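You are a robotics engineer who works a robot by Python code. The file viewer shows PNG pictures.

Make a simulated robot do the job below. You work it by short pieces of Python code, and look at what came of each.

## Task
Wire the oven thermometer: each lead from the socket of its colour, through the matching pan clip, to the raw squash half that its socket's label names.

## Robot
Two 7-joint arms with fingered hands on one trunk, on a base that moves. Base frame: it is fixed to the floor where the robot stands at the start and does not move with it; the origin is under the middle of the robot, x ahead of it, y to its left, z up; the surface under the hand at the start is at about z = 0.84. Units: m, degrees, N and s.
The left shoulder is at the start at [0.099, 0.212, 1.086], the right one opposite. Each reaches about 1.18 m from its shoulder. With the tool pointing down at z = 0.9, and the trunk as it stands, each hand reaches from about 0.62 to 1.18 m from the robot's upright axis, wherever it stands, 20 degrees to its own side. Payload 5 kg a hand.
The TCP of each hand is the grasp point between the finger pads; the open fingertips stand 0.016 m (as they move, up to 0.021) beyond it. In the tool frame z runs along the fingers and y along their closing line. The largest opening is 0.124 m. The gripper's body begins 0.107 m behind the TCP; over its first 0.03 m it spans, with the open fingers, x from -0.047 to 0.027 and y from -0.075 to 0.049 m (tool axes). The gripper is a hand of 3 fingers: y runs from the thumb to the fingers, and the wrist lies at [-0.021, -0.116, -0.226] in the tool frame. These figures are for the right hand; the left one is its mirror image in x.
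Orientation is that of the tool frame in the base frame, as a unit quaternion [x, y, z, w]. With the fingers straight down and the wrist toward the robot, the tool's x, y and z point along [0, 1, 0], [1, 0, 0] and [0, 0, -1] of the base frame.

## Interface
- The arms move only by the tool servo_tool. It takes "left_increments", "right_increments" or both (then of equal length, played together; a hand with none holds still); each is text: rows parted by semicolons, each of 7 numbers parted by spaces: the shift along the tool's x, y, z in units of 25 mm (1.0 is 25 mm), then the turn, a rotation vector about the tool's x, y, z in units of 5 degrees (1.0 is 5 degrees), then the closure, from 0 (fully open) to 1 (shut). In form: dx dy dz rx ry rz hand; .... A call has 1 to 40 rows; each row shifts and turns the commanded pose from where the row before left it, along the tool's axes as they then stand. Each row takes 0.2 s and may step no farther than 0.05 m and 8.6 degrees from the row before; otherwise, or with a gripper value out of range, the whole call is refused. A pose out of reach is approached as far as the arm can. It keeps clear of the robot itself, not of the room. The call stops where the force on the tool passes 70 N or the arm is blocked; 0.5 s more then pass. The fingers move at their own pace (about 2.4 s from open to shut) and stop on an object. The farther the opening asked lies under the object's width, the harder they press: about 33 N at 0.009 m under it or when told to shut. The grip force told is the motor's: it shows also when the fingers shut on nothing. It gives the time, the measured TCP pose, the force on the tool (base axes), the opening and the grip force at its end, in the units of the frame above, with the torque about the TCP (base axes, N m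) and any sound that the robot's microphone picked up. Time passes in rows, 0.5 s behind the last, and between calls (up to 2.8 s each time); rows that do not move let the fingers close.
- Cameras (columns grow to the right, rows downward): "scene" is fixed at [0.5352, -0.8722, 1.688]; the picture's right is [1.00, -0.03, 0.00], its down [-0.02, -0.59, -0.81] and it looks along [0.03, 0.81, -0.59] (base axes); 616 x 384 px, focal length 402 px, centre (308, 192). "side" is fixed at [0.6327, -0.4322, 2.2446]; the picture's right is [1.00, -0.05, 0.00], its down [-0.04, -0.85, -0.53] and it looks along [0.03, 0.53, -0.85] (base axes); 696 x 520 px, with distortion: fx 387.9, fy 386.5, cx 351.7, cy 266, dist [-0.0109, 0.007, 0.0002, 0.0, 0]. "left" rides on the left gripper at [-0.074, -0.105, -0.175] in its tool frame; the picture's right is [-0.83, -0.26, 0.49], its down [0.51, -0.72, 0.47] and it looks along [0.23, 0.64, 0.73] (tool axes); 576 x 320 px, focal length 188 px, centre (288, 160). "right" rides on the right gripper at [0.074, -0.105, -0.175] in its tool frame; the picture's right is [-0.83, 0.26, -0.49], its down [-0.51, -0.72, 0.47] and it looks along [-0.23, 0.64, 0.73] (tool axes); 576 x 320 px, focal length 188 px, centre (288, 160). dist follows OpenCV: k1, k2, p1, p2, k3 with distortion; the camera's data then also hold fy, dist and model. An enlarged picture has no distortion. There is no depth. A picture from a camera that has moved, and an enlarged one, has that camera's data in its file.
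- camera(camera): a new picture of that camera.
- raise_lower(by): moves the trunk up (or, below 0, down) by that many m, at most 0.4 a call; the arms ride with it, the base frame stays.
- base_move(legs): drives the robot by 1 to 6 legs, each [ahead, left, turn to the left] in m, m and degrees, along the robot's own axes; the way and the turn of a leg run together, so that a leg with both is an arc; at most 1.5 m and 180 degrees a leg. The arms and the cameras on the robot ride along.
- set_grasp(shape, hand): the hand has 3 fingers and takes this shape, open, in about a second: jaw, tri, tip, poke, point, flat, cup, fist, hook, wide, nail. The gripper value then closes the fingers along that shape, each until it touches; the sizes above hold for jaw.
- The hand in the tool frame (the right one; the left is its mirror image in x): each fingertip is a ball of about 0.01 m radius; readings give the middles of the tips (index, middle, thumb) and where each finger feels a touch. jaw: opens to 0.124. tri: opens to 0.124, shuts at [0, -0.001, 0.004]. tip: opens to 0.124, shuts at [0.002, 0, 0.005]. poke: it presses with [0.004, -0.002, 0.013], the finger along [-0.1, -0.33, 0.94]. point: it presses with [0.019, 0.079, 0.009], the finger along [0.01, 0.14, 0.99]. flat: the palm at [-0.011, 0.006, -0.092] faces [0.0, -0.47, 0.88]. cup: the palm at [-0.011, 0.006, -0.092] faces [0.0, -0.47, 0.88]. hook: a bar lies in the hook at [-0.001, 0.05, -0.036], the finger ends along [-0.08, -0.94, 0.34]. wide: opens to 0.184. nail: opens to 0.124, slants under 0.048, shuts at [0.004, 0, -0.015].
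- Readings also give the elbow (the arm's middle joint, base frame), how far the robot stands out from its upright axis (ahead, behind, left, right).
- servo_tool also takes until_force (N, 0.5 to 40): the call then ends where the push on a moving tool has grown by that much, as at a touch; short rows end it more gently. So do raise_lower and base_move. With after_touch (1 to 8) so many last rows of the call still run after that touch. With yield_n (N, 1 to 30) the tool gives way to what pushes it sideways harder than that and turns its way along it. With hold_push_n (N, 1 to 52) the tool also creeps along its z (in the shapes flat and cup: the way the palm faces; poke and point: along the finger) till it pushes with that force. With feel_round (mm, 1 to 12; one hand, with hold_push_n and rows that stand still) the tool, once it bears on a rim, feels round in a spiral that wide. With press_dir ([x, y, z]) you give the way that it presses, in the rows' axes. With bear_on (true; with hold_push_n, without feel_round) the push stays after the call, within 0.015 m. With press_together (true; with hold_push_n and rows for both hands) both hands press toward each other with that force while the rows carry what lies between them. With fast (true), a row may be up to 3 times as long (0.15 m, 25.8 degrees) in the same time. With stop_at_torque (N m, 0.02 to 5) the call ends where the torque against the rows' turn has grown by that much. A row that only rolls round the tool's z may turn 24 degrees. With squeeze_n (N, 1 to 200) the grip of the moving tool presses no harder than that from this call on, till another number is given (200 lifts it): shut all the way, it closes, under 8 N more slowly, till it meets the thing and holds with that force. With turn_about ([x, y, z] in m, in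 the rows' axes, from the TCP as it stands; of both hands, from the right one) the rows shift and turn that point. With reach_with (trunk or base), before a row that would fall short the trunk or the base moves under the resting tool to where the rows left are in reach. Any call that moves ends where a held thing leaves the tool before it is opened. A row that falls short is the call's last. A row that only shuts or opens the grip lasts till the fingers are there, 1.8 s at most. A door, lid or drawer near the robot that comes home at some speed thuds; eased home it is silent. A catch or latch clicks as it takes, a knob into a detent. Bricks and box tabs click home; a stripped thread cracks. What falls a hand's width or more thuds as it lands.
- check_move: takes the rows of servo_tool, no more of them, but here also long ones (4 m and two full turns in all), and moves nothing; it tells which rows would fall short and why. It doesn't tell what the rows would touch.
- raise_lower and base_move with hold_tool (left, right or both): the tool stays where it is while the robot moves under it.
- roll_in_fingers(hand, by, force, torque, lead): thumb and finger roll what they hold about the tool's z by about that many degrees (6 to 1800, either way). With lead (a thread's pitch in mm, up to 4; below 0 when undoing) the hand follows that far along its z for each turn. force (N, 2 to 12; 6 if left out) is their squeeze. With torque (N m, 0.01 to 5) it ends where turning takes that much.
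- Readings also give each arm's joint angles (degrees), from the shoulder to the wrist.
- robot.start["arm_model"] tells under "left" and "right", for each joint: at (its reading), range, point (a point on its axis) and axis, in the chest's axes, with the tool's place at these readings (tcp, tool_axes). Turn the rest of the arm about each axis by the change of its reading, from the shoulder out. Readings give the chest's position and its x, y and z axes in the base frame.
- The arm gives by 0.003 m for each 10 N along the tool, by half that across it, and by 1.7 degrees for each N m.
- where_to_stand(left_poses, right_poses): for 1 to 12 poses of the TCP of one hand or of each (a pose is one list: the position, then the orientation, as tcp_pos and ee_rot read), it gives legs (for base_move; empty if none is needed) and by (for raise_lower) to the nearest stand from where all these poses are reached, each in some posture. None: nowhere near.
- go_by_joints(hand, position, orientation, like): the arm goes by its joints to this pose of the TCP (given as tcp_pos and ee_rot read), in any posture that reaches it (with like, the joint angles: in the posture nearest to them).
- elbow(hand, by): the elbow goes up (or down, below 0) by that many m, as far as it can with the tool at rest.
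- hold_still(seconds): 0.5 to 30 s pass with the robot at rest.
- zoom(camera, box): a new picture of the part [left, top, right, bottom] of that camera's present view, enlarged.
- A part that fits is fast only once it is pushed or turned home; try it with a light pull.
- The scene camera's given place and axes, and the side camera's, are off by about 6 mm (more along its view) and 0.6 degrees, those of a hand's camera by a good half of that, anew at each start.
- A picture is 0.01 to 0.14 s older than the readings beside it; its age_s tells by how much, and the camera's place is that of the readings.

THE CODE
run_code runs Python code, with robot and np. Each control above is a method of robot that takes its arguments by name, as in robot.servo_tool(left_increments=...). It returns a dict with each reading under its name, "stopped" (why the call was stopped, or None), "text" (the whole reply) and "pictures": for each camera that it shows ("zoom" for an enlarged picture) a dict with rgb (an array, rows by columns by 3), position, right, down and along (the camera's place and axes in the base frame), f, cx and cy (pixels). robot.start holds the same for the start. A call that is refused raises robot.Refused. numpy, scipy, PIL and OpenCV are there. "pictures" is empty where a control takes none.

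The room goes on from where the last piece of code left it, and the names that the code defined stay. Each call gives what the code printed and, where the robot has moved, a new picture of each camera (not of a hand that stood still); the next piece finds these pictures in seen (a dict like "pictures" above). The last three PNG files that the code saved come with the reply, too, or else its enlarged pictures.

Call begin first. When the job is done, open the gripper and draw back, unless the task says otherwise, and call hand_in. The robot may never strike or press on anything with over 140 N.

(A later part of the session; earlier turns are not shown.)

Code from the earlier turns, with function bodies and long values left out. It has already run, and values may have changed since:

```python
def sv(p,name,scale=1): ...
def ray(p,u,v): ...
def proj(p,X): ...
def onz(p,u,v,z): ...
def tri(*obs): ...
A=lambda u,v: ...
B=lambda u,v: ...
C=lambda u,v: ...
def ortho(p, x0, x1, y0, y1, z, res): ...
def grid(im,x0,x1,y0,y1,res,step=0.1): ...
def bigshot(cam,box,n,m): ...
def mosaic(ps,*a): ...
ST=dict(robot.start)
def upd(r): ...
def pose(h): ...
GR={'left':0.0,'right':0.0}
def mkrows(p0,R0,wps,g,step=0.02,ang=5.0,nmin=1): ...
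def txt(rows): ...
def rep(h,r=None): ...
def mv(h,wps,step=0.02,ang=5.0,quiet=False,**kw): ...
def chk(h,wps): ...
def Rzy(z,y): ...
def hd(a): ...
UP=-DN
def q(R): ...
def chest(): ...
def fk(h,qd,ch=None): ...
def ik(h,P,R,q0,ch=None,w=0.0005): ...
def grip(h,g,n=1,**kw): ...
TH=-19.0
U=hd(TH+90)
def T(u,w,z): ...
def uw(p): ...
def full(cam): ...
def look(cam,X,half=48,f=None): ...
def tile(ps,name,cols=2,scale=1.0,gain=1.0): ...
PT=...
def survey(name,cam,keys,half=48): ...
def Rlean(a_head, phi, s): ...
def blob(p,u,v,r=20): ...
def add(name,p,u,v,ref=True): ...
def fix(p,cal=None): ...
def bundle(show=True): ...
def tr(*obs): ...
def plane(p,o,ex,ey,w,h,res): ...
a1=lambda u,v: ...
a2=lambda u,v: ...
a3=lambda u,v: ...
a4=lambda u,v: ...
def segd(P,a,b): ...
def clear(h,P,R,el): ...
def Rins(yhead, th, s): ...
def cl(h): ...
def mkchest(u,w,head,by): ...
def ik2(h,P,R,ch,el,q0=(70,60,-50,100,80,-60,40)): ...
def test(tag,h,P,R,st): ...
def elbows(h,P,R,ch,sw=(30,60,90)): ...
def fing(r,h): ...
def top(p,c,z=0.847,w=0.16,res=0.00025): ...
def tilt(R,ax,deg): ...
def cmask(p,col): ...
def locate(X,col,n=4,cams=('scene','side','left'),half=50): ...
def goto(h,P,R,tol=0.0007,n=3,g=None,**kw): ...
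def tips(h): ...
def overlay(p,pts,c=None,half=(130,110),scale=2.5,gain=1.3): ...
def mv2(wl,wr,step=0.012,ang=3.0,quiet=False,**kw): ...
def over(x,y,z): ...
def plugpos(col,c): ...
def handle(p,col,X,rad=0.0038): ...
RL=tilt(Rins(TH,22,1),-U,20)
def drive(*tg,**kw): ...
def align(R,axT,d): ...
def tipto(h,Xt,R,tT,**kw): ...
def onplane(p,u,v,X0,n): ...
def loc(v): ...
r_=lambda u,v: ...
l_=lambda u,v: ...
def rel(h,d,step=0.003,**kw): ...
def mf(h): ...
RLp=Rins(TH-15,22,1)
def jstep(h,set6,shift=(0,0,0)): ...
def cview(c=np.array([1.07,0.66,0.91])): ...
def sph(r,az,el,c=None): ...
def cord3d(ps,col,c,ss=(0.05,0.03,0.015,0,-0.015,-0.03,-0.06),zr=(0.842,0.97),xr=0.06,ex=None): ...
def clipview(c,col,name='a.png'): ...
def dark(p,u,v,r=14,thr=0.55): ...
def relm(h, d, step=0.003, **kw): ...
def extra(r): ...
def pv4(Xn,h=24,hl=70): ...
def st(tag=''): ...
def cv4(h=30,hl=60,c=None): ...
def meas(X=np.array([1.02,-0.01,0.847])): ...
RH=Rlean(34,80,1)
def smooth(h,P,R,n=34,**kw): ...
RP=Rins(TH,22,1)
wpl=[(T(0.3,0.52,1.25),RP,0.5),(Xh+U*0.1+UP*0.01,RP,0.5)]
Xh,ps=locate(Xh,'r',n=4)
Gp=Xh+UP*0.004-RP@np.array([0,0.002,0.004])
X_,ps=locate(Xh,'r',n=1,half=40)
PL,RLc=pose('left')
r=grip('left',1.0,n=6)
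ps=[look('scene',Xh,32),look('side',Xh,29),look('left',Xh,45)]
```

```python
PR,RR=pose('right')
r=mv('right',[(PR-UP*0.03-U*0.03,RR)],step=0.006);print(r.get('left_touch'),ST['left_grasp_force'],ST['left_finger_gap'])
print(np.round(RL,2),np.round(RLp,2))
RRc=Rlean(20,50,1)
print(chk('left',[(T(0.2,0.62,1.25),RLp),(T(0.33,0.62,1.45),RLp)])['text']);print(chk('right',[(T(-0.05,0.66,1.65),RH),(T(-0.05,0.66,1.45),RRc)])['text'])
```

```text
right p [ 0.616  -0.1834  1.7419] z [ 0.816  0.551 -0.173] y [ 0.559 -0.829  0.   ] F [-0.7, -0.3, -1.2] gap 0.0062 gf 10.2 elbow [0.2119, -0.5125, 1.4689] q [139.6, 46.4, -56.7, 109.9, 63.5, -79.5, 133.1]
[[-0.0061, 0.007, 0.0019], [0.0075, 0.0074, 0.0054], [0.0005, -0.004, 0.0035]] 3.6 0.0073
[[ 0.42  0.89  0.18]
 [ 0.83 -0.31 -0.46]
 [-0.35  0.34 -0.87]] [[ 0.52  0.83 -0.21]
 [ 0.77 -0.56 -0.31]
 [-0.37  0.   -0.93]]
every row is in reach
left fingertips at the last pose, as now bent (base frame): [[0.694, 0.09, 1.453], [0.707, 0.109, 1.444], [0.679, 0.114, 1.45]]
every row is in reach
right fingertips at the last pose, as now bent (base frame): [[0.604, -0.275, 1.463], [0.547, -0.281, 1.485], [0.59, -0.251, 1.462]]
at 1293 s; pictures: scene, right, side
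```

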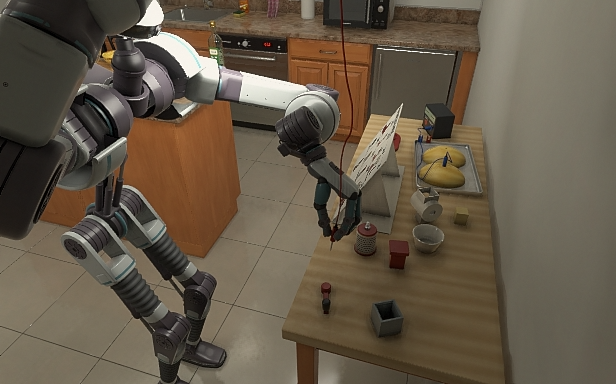

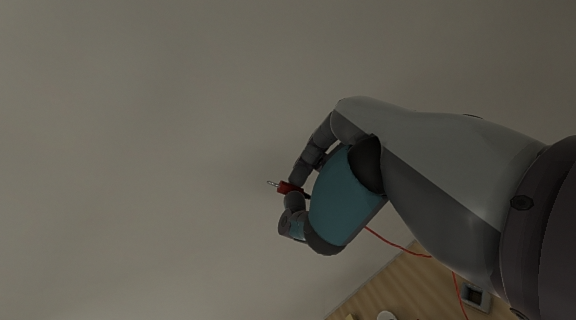

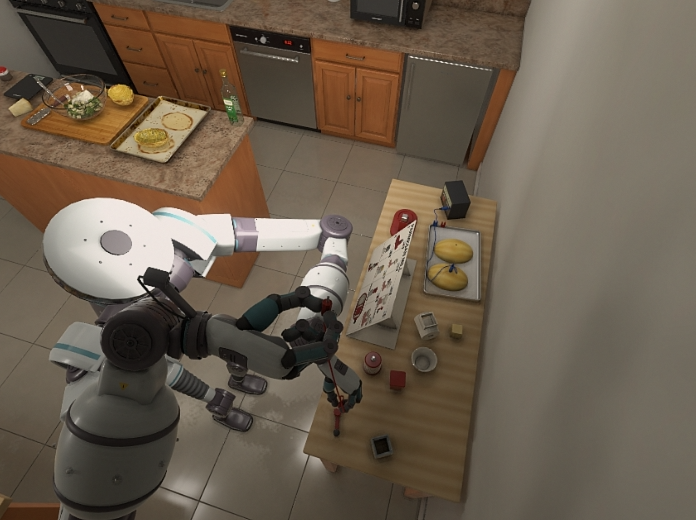

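```python
grip('left',1.0,squeeze_n=6)
r=mv2([(T(0.16,0.66,1.22),RLp),(T(0.33,0.66,1.45),RLp)],[(T(-0.08,0.62,1.62),Rlean(25,70,1)),(T(-0.07,0.62,1.45),RRc)],step=0.011,ang=2.5)
print(r.get('left_touch'),r.get('right_touch'))
PL,RLc=pose('left')
ps=[look('side',PL,45),look('left',PL,70),look('right',PL,50)]
tile(ps,'a.png',2,1.0,1.2)
```

```text
left p [0.733  0.0984 1.4497] z [-0.207 -0.313 -0.927] y [ 0.831 -0.557  0.002] F [0.1, -0.5, -0.3] gap 0.0078 gf 6.2 elbow [0.5737, 0.5373, 1.3303] q [116.0, 51.9, -46.3, 100.7, 94.4, -93.2, 43.8]
right p [ 0.5632 -0.267   1.4494] z [ 0.718  0.262 -0.645] y [ 0.344 -0.939  0.002] F [-0.9, 1.1, 0.7] gap 0.0064 gf 9.6 elbow [0.1344, -0.5595, 1.3944] q [132.5, 60.1, -66.6, 130.9, 66.8, -97.9, 132.0]
[[-0.0062, 0.0083, 0.0011], [0.0067, 0.0064, 0.0056], [0.0008, -0.004, 0.0032]] [[0.005, 0.0037, -0.0113], None, [0.0032, -0.0084, -0.0148]]
at 1304 s; pictures: scene, right, left, side, a.png
```

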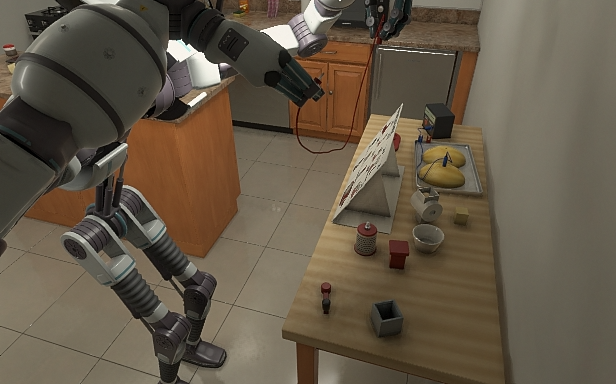

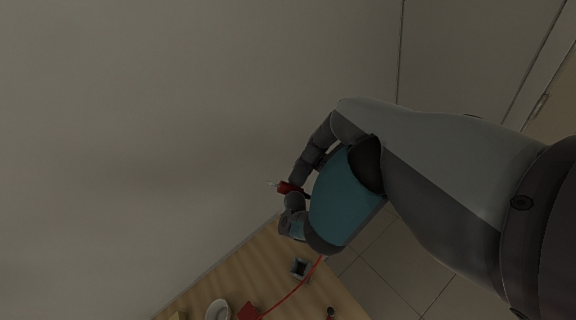

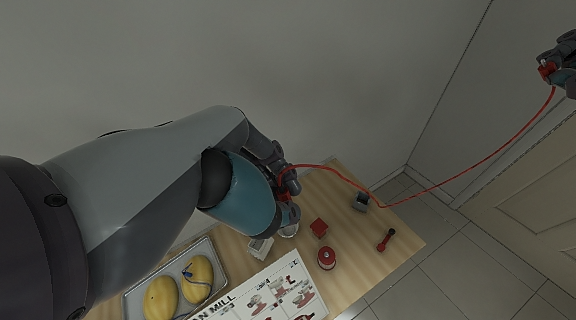

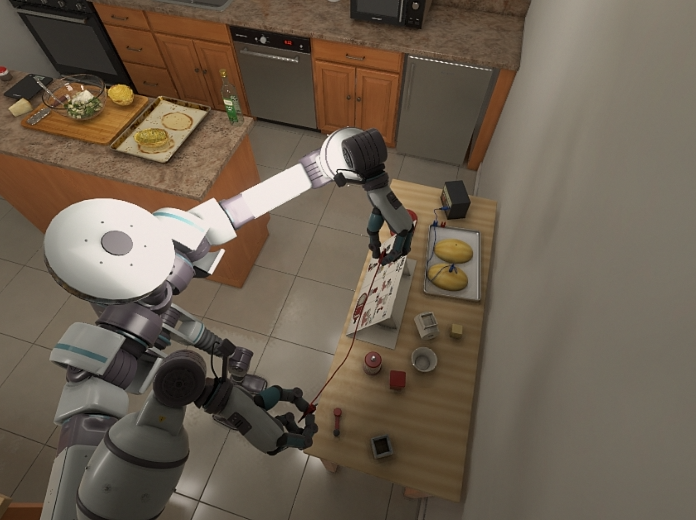

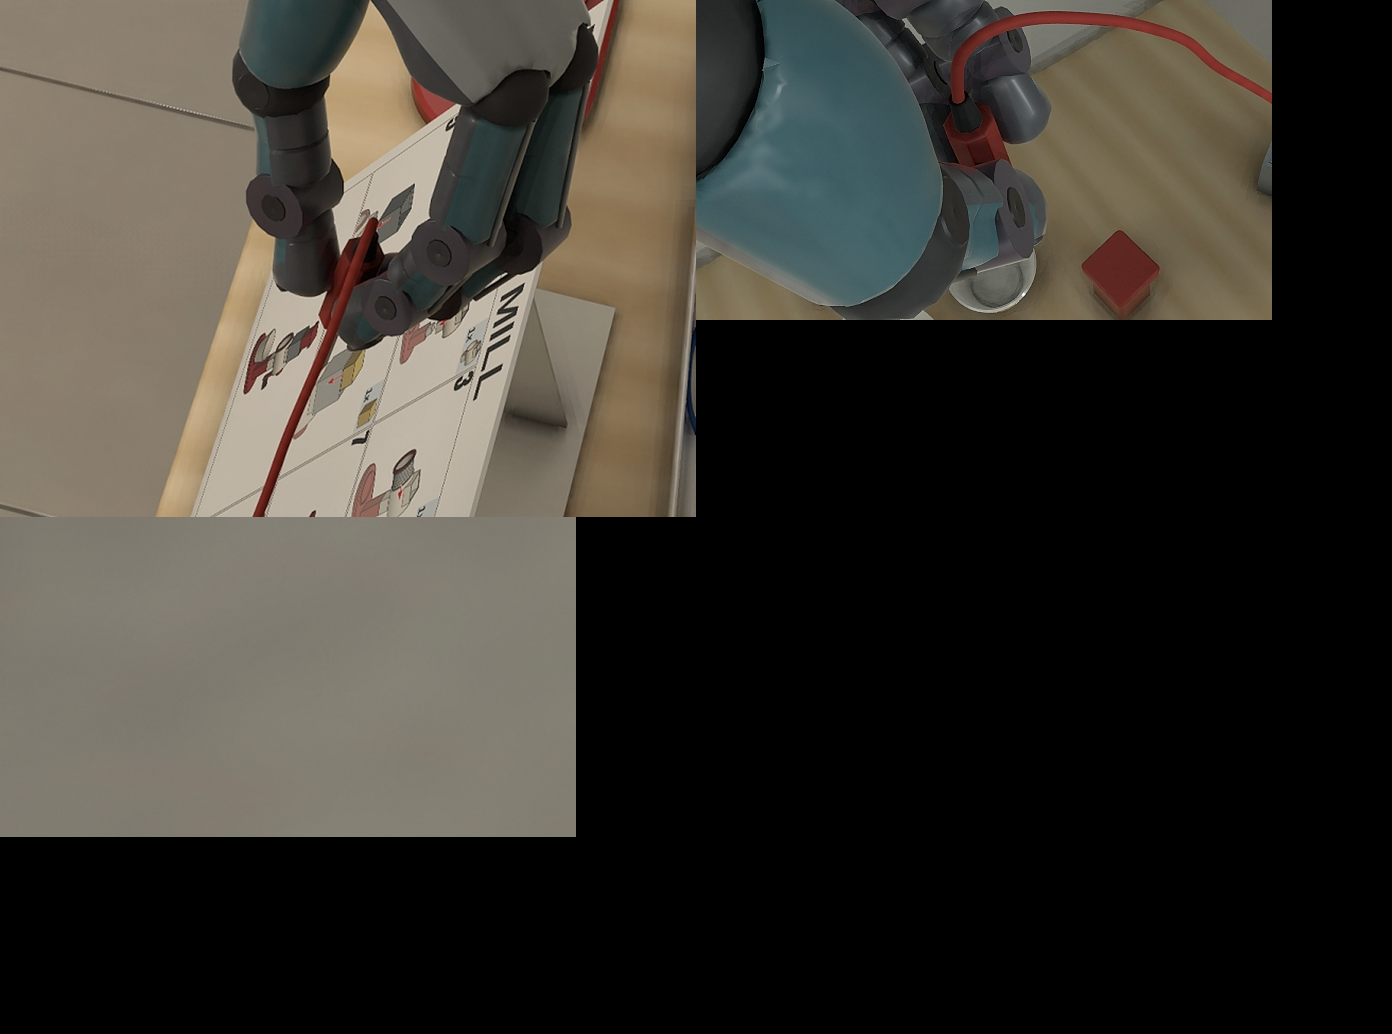

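```python
r=upd(robot.raise_lower(by=0.06));print(r['stopped'],ST['chest position'])
b1=T(0.45,0.15,0);b2=T(1.0,0.19,0);b3=T(1.35,0.2,0)
r=drive((b1[0],b1[1],-19),(b2[0],b2[1],-19),(b3[0],b3[1],-35))
print(r.get('left_touch'),r.get('right_touch'));rep('left');rep('right');cl('left');cl('right')
```

```text
None [0.0478, 0.1118, 1.3599]
[0.6159, 1.2028, -34.6] None [0.732, 0.26, 0.623, 0.639]
[[-0.0062, 0.0069, 0.0027], [0.0071, 0.0076, 0.0061], [0.0013, -0.0047, 0.0037]] [[0.0039, 0.004, -0.0118], None, [0.0022, -0.0074, -0.0145]]
left p [1.2795 0.9992 1.509 ] z [-0.284 -0.246 -0.927] y [ 0.647 -0.762  0.004] F [-0.5, 0.1, -0.4] gap 0.0072 gf 5.4 elbow [1.2335, 1.4135, 1.3555] q [97.6, 43.3, -33.3, 96.5, 85.0, -101.4, 40.7]
right p [1.0175 0.6952 1.5105] z [ 0.762  0.054 -0.645] y [ 0.073 -0.997  0.003] F [0.5, 0.0, 0.0] gap 0.0061 gf 9.8 elbow [0.6083, 0.544, 1.3435] q [95.6, 47.0, -36.6, 127.9, 52.5, -113.0, 119.5]
left card/wall clearance [0.766 0.123]
right card/wall clearance [0.328 0.353]
at 1318 s; pictures: scene, right, left, side
```

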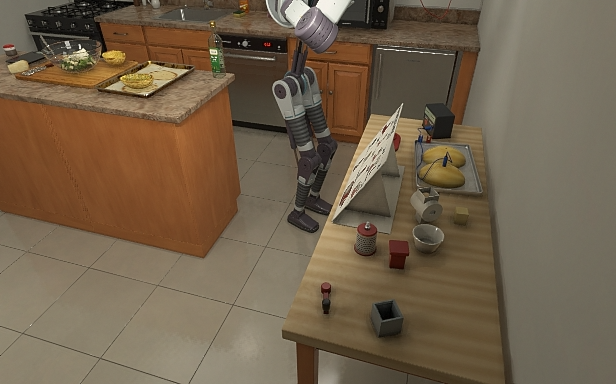

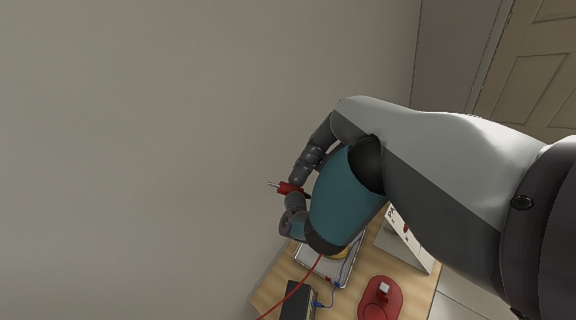

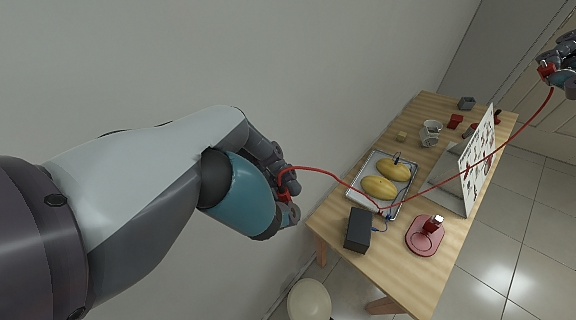

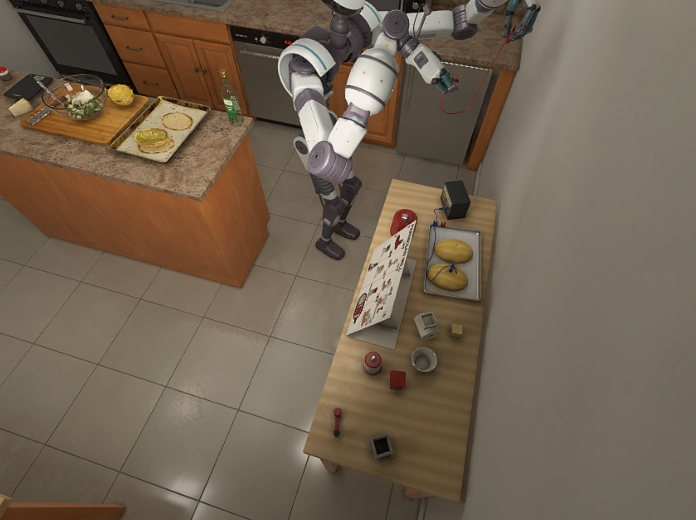

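```python
r=upd(robot.elbow(hand='right',by=0.15));rep('right')
RL2=Rins(TH-35,22,1)
Rm=Rlean(0,35,1)
Pm=np.array([1.02,0.76,1.02])
print(chk('left',[(T(1.50,0.84,1.22),RL2)])['text']);print(chk('right',[(np.array([1.02,0.72,1.3]),Rm),(Pm,Rm)])['text'])
r=mv2([(T(1.47,0.86,1.38),RL2)],[(np.array([1.02,0.72,1.3]),Rm)],step=0.012,ang=2.5)
r=upd(robot.elbow(hand='right',by=0.15));rep('right');cl('right');cl('left')
```

```text
right p [1.0174 0.6915 1.5098] z [ 0.762  0.055 -0.645] y [ 0.072 -0.997  0.001] F [-0.6, -0.4, 0.7] gap 0.0056 gf 9.7 elbow [0.4813, 0.5549, 1.4899] q [132.3, 60.4, -80.7, 127.8, 66.5, -90.3, 133.1]
every row is in reach
left fingertips at the last pose, as now bent (base frame): [[1.281, 1.128, 1.222], [1.299, 1.141, 1.212], [1.275, 1.156, 1.218]]
every row is in reach
right fingertips at the last pose, as now bent (base frame): [[1.016, 0.751, 1.035], [0.968, 0.765, 1.071], [1.011, 0.778, 1.035]]
left p [1.2941 1.1116 1.38  ] z [-0.298 -0.219 -0.929] y [ 0.59  -0.807  0.001] F [0.3, 0.6, 0.6] gap 0.0063 gf 6.3 elbow [1.1867, 1.5572, 1.275] q [75.8, 59.6, -23.8, 107.6, 92.7, -92.4, 29.4]
right p [1.0202 0.7235 1.3008] z [ 0.574 -0.002 -0.819] y [-0.001 -1.     0.002] F [0.2, 0.0, 0.0] gap 0.0056 gf 10.0 elbow [0.5435, 0.5429, 1.4495] q [120.0, 55.4, -91.8, 136.0, 57.2, -97.7, 143.8]
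right p [1.0192 0.7222 1.3008] z [ 0.574 -0.002 -0.819] y [-0.001 -1.     0.002] F [0.5, -0.7, -0.7] gap 0.0056 gf 10.3 elbow [0.5209, 0.6031, 1.599] q [151.1, 48.6, -126.6, 136.0, 63.7, -79.0, 154.3]
right card/wall clearance [0.309 0.355]
left card/wall clearance [0.784 0.148]
at 1327 s; pictures: scene, right, left, side
```

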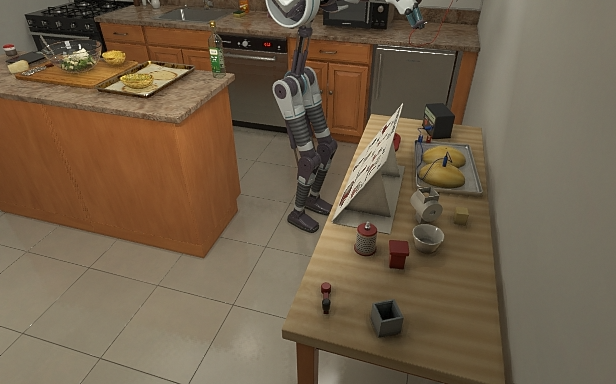

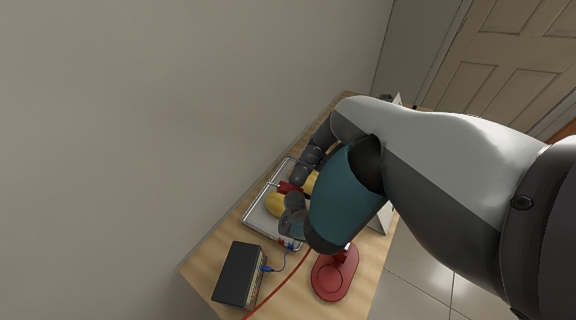

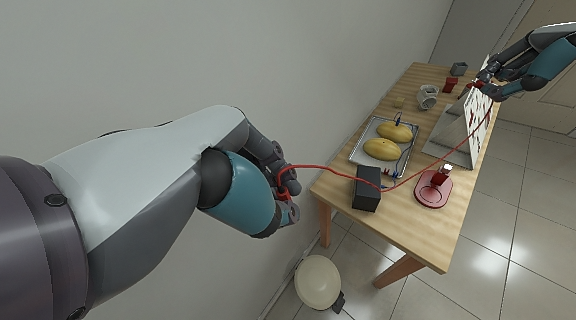

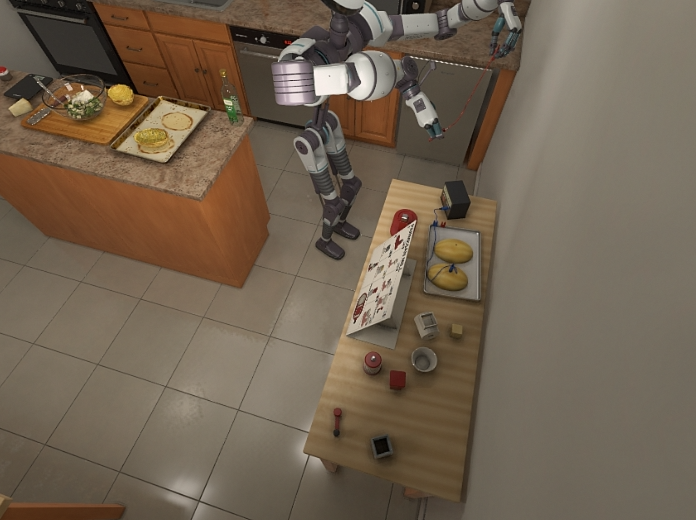

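```python
Pm=np.array([1.03,0.75,1.0])
r=mv2([(T(1.48,0.79,1.16),RL2)],[(Pm,Rm)],step=0.012,ang=2.5);cl('right');cl('left')
PR,RR=pose('right');Xp=PR+RR@np.array([0.02,-0.002,-0.012])
pa=[look('scene',Xp,16),look('side',Xp,16),look('right',Xp,36),look('left',Xp,20)]
tile(pa,'a.png',2,1.0,1.3)
pb=[look('scene',PT['sR'],16),look('side',PT['sR'],16),look('right',PT['sR'],36),look('left',PT['sR'],20)]
tile(pb,'b.png',2,1.0,1.3)
```

```text
left p [1.2293 1.1437 1.1601] z [-0.307 -0.223 -0.925] y [ 0.586 -0.811  0.001] F [0.8, -0.1, -1.2] gap 0.0062 gf 5.9 elbow [1.0875, 1.7, 1.2623] q [36.2, 77.2, -16.2, 124.6, 90.9, -61.2, 25.4]
right p [1.0319 0.7516 0.9997] z [ 0.574 -0.002 -0.819] y [-0.001 -1.     0.002] F [-0.3, 0.7, 0.3] gap 0.0052 gf 9.9 elbow [0.597, 0.5448, 1.2874] q [92.5, 48.9, -107.4, 132.8, 20.8, -92.7, 159.6]
right card/wall clearance [0.219 0.352]
left card/wall clearance [0.716 0.218]
at 1333 s; pictures: scene, right, left, side, a.png, b.png
```

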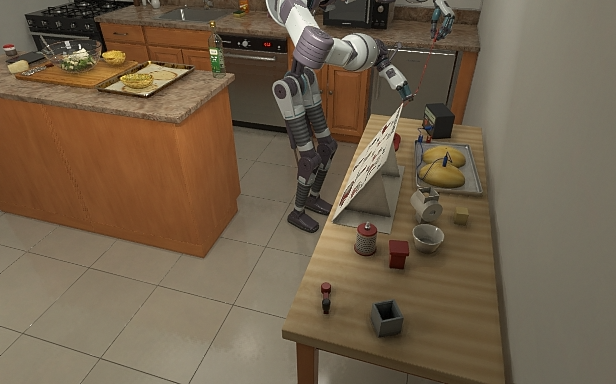

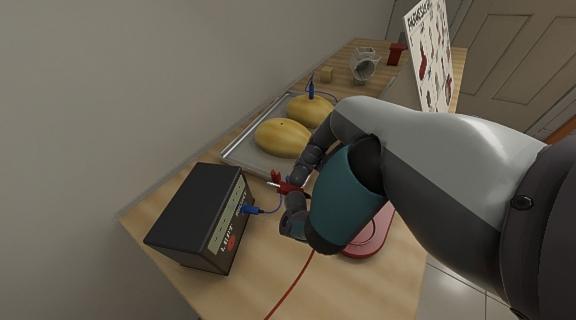

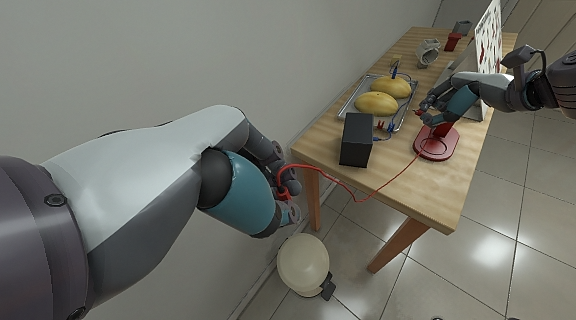

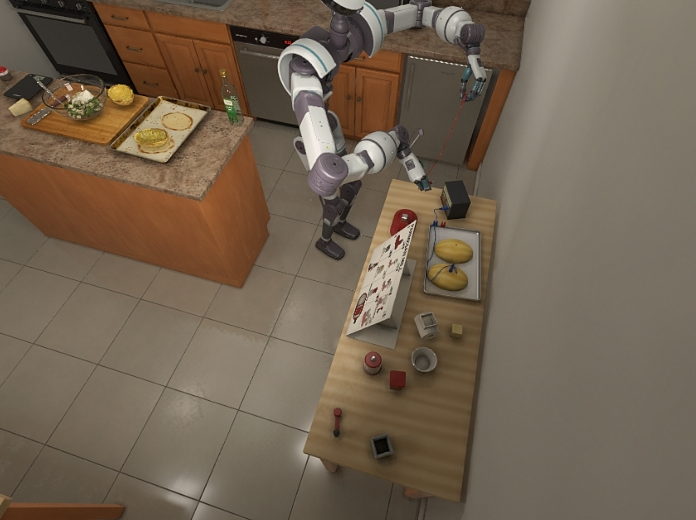

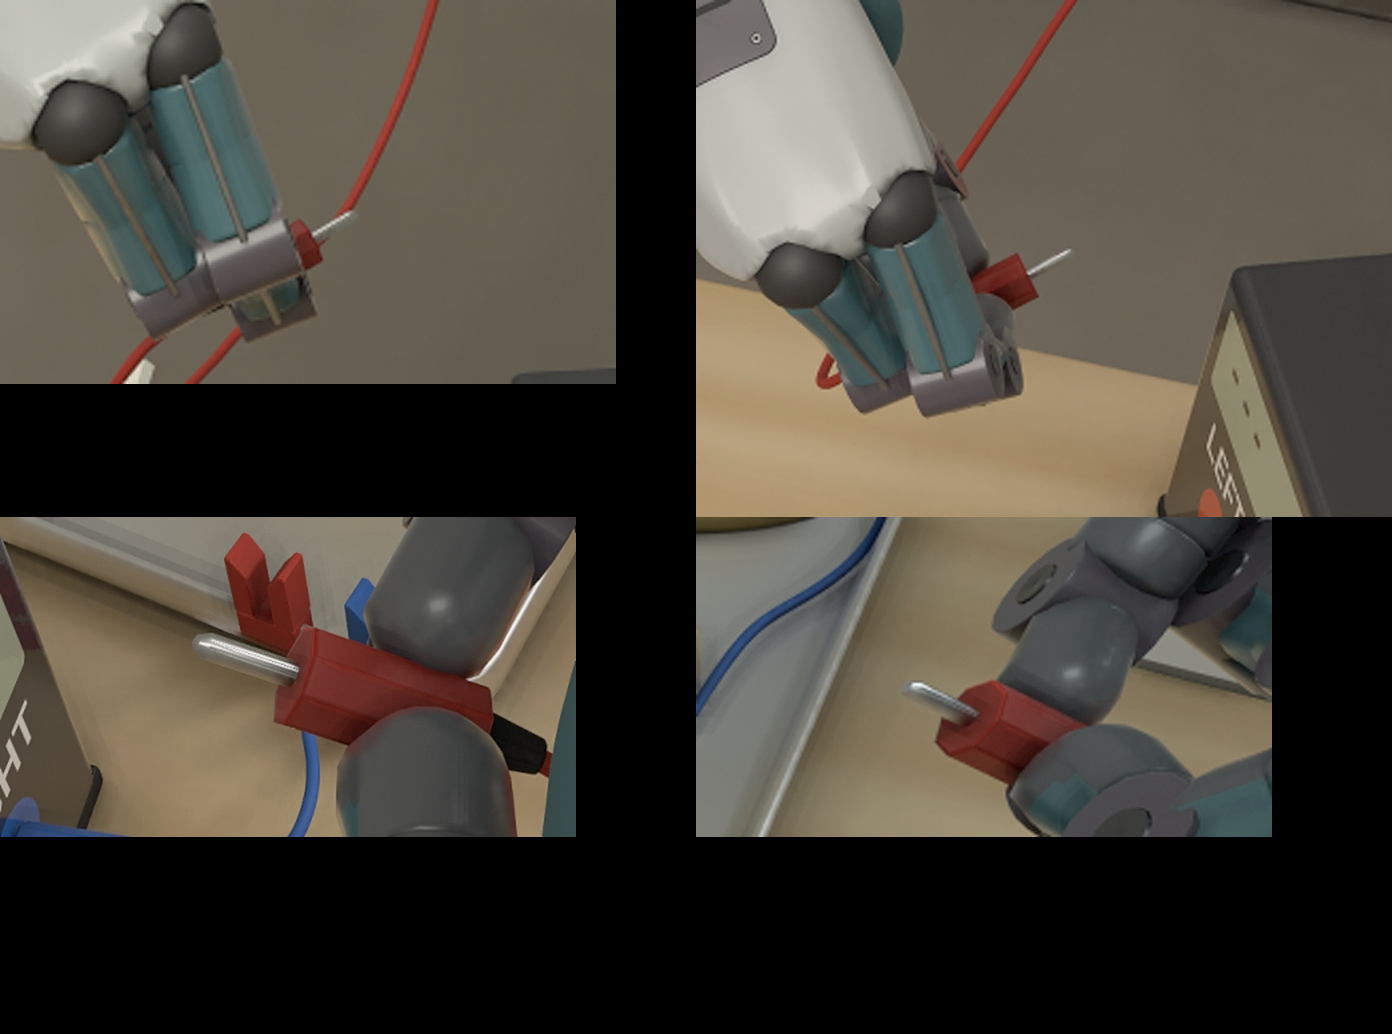

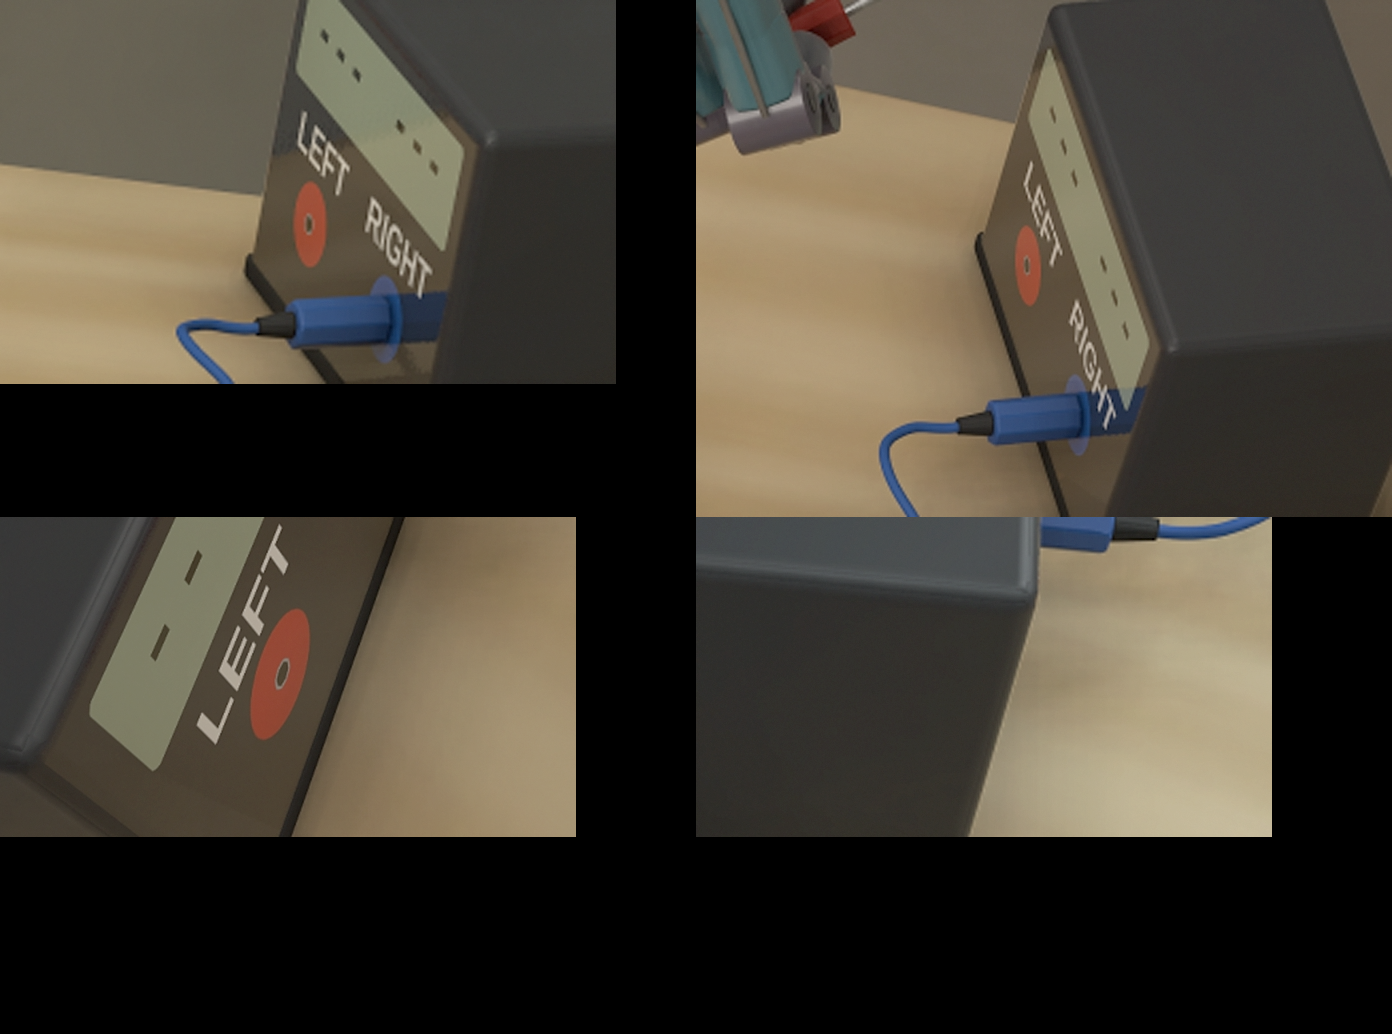

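```python
tp_,e1=tr((pa[0],355,213),(pa[1],1072-696,251),(pa[2],194,644-517),(pa[3],903-696,688-517))
bs_,e2=tr((pa[0],311,238),(pa[1],1026-696,277),(pa[2],299,673-517),(pa[3],974-696,718-517))
print(tp_,e1,bs_,e2,np.linalg.norm(tp_-bs_))
tipP=RR.T@(tp_-PR);baseP=RR.T@(bs_-PR);print(tipP,baseP,(tipP-baseP)/np.linalg.norm(tipP-baseP))
# rear end of the relief: on the right camera's ray, 50 mm from the tip
o_,d_=ray(fix(pa[2]),545,762-517);ts=np.linspace(0.18,0.26,801);cand=o_+ts[:,None]*d_
err=np.abs(np.linalg.norm(cand-tp_,axis=1)-0.050)
for i in np.argsort(err)[:6]: 
    c_=RR.T@(cand[i]-PR);print(c_,(tipP-c_)/np.linalg.norm(tipP-c_))
S2,e=tr((pb[0],310,224),(pb[1],1027-696,266),(pb[2],283,674-517));print(S2,e,PT['sR'])
A_=onz(fix(pb[2]),404,2,0.8405);B_=onz(fix(pb[2]),292,317,0.8405);d=B_-A_;print(np.degrees(np.arctan2(d[1],d[0])))
A_=onz(fix(pb[1]),1062-696,515,0.8405);B_=onz(fix(pb[1]),977-696,248,0.8405);d=B_-A_;print(np.degrees(np.arctan2(d[1],d[0])))
print(ST['right_fingertips'],ST['right_touch'])
```

```text
[1.0548 0.7575 1.0227] [0.3 0.3 0.4 0.4] [1.0423 0.7548 1.0165] [0.7 0.5 0.7 0.3] 0.014234782562883708
[ 0.0319 -0.0059 -0.0058] [ 0.0181 -0.0032 -0.0078] [ 0.9717 -0.1892  0.1416]
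[-0.0168 -0.0015 -0.0162] [ 0.9741 -0.0879  0.2085]
[-0.0168 -0.0014 -0.0161] [ 0.9743 -0.0889  0.2069]
[-0.0167 -0.0015 -0.0163] [ 0.9738 -0.087   0.2101]
[-0.0168 -0.0014 -0.016 ] [ 0.9746 -0.0899  0.2053]
[-0.0167 -0.0016 -0.0163] [ 0.9735 -0.086   0.2117]
[-0.0169 -0.0013 -0.016 ] [ 0.9748 -0.0908  0.2036]
[1.1288 0.785  0.8744] [0.6 0.5 0.5] [1.128  0.7825 0.8763]
93.95620424032367
93.83314508767003
[[0.0061, 0.0121, -0.0136], [-0.013, -0.002, -0.071], [0.0006, -0.0147, -0.0175]] [[0.0035, 0.0057, -0.0117], None, [0.0031, -0.0084, -0.0126]]
at 1333 s; pictures: none, as the robot has not moved
```

```python
def pl_n(p,a,b):
    d1=ray(fix(p),*a)[1];d2=ray(fix(p),*b)[1];n=np.cross(d1,d2);return n/np.linalg.norm(n)
Ns=[(pl_n(pa[2],(194,127),(545,245)),4),(pl_n(pa[3],(207,171),(278,201)),1),(pl_n(pa[3],(302,165),(390,208)),1),(pl_n(pa[1],(376,251),(330,277)),1),(pl_n(pa[1],(322,255),(278,277)),0.7),(pl_n(pa[0],(355,213),(311,238)),0.8)]
ax=np.linalg.svd(np.array([n*w for n,w in Ns]))[2][-1];ax*=np.sign(ax[0]);axP=RR.T@ax;print(axP,[round(float(np.degrees(n@ax)),1) for n,w in Ns])
SN=hd(3.6);SL=hd(93.6)
SR=(S2*2+PT['sR'])/3;print(SR)
RS2=tilt(align(Rlean(3.6,6,1),axP,SN),SN,-20);print(RS2.round(3))
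Pin=SR-RS2@tipP
for P_ in (Pin-SN*0.03,Pin+SN*0.016): test('in','right',P_,RS2,(1.35,0.2,-35,0.26))
Ph_=Pin+SN*0.014
for nm,pt in(('idx joint',[0.006,0.040,-0.017]),('idx joint open',[0.006,0.047,-0.017]),('idx2',[0.006,0.062,-0.03]),('thumb joint',[0.002,-0.042,-0.025]),('mid',[-0.013,0.045,-0.03])):
    X_=Ph_+RS2@np.array(pt);print(nm,np.round([(X_-SR)@SN,(X_-SR)@SL,X_[2]-SR[2]],4))
print(chk('right',[(Pin-SN*0.04+UP*0.05,RS2),(Pin-SN*0.03,RS2),(Pin+SN*0.017,RS2)])['text'])
```

```text
[ 0.9828 -0.1482  0.11  ] [0.1, -2.2, 0.2, -2.0, 1.1, 0.7]
[1.1285 0.7842 0.875 ]
[[ 0.987 -0.09   0.132]
 [-0.039 -0.937 -0.347]
 [ 0.155  0.338 -0.928]]
in (1.35, 0.2, -35, 0.26) D 0.59 [ 103.   15. -133.  109.   50. -103.  169.] err 0.000 margin 3 el [0.92 0.59 1.33] clear [0.229 0.298]
in (1.35, 0.2, -35, 0.26) D 0.59 [  81.   26. -106.  109.   25. -118.  147.] err 0.000 margin -3 el [0.85 0.51 1.18] clear [0.166 0.298]
in (1.35, 0.2, -35, 0.26) D 0.63 [ 103.   12. -131.  103.   51. -101.  165.] err 0.000 margin 7 el [0.94 0.6  1.32] clear [0.238 0.256]
in (1.35, 0.2, -35, 0.26) D 0.63 [  82.   22. -105.  103.   26. -116.  145.] err 0.000 margin -1 el [0.88 0.53 1.18] clear [0.164 0.256]
idx joint [-0.0195 -0.0361  0.0219]
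idx joint open [-0.0206 -0.0426  0.0243]
idx2 [-0.0242 -0.0519  0.0414]
thumb joint [-0.0122  0.0434  0.001 ]
mid [-0.0404 -0.0342  0.0327]
every row is in reach
right fingertips at the last pose, as now bent (base frame): [[1.116, 0.773, 0.885], [1.091, 0.808, 0.93], [1.113, 0.8, 0.878]]
at 1333 s; pictures: scene, side
```

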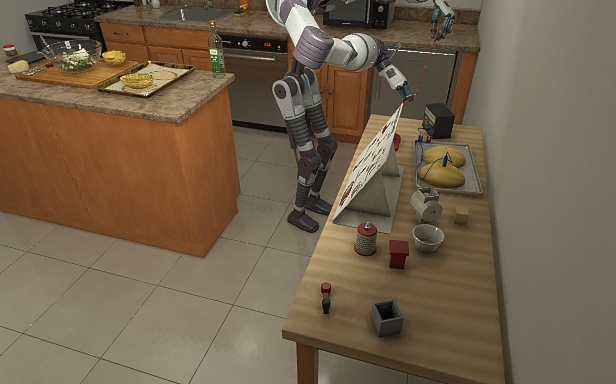

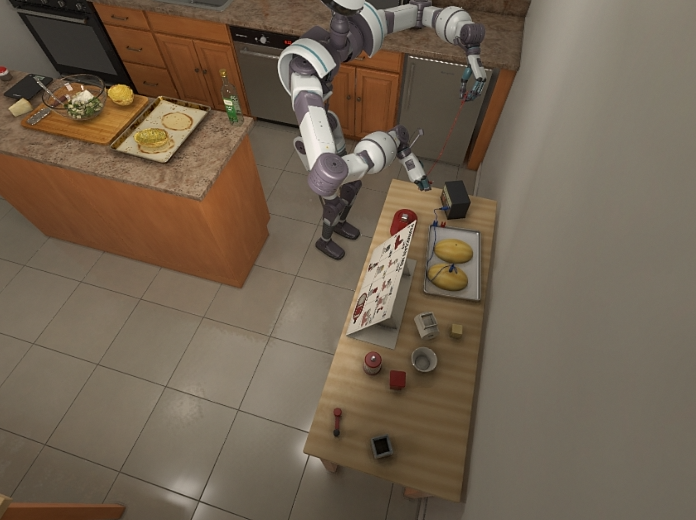

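```python
RS2=tilt(RS2,UP,2.5);Pin=SR-RS2@tipP
r=mv('right',[(Pin-SN*0.04+UP*0.06,RS2)],step=0.008,ang=2,until_force=4);cl('right')
r=goto('right',Pin-SN*0.035+UP*0.01,RS2,step=0.006,n=1,until_force=4)
r=goto('right',Pin-SN*0.012,RS2,step=0.003,n=2,until_force=4);print(r.get('right_touch'),r.get('left_touch'))
def sv4():
    PR,RR=pose('right');Xp=PR+RR@tipP
    pa=[look('scene',SR-SN*0.01,14),look('side',SR-SN*0.01,14),look('right',Xp,36),look('left',SR-SN*0.01,20)]
    tile(pa,'a.png',2,1.0,1.3);return pa
pa=sv4()
```

```text
right p [1.0567 0.776  0.9262] z [ 0.148 -0.336 -0.93 ] y [-0.044 -0.942  0.333] F [0.6, 1.5, -0.5] gap 0.0053 gf 9.7 elbow [0.7836, 0.6242, 1.2771] q [94.4, 24.8, -115.8, 114.8, 37.5, -115.1, 154.7]
right card/wall clearance [0.192 0.316]
right p [1.0626 0.773  0.8761] z [ 0.146 -0.343 -0.928] y [-0.044 -0.939  0.34 ] F [0.2, 0.3, -0.5] gap 0.0053 gf 10.0 elbow [0.7909, 0.6348, 1.2503] q [91.3, 22.9, -118.2, 109.9, 34.7, -112.5, 155.8]
right p [1.0859 0.7745 0.8656] z [ 0.14  -0.337 -0.931] y [-0.057 -0.942  0.332] F [-0.5, -0.2, -0.2] gap 0.0053 gf 10.6 elbow [0.8056, 0.6482, 1.2437] q [90.5, 20.7, -117.6, 105.6, 35.4, -110.8, 154.9]
[[0.0031, 0.0052, -0.0107], None, [0.0034, -0.0081, -0.013]] [[-0.0066, 0.0089, 0.002], [0.0069, 0.0073, 0.0062], [0.0011, -0.004, 0.0041]]
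at 1343 s; pictures: scene, right, side, a.png
```

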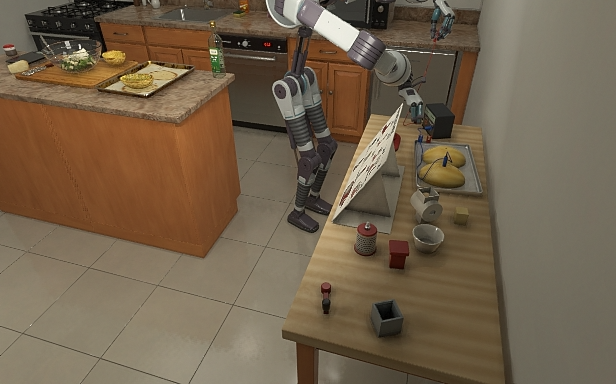

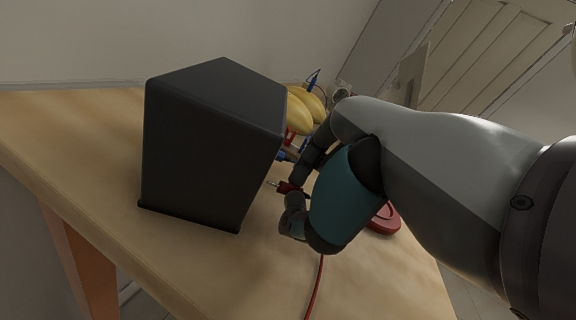

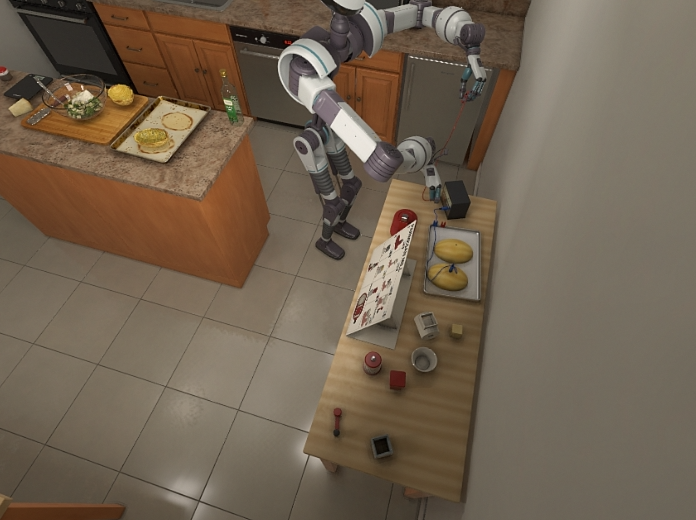

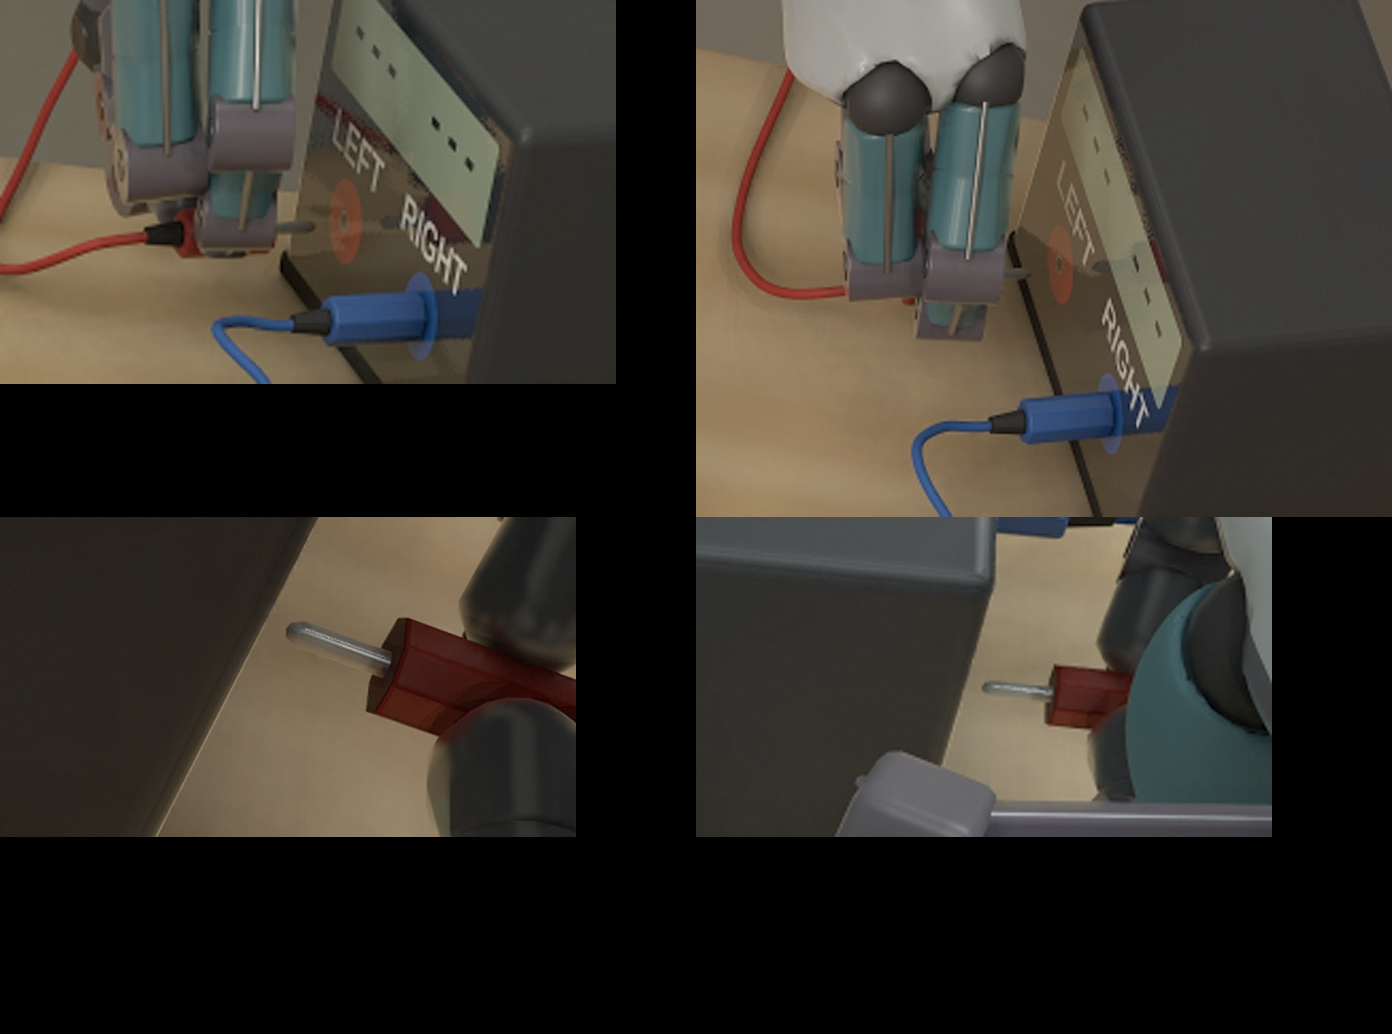

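```python
PL,RLc=pose('left')
r=mv('left',[(PL+np.array([-0.06,0.02,-0.02]),RL2)],step=0.008);print(r.get('left_touch'))
pa=sv4();print(fix(pa[3])['position'])
```

```text
left p [1.1696 1.1647 1.1412] z [-0.307 -0.223 -0.925] y [ 0.586 -0.81   0.001] F [-0.6, -0.8, -0.1] gap 0.0071 gf 4.0 elbow [1.0536, 1.7426, 1.3849] q [24.6, 94.2, -16.3, 133.5, 93.8, -41.9, 28.6]
[[-0.006, 0.0086, 0.0019], [0.0071, 0.0063, 0.0062], [0.0007, -0.0038, 0.0043]]
[1.1089 1.245  1.3296]
at 1345 s; pictures: scene, left, side, a.png
```

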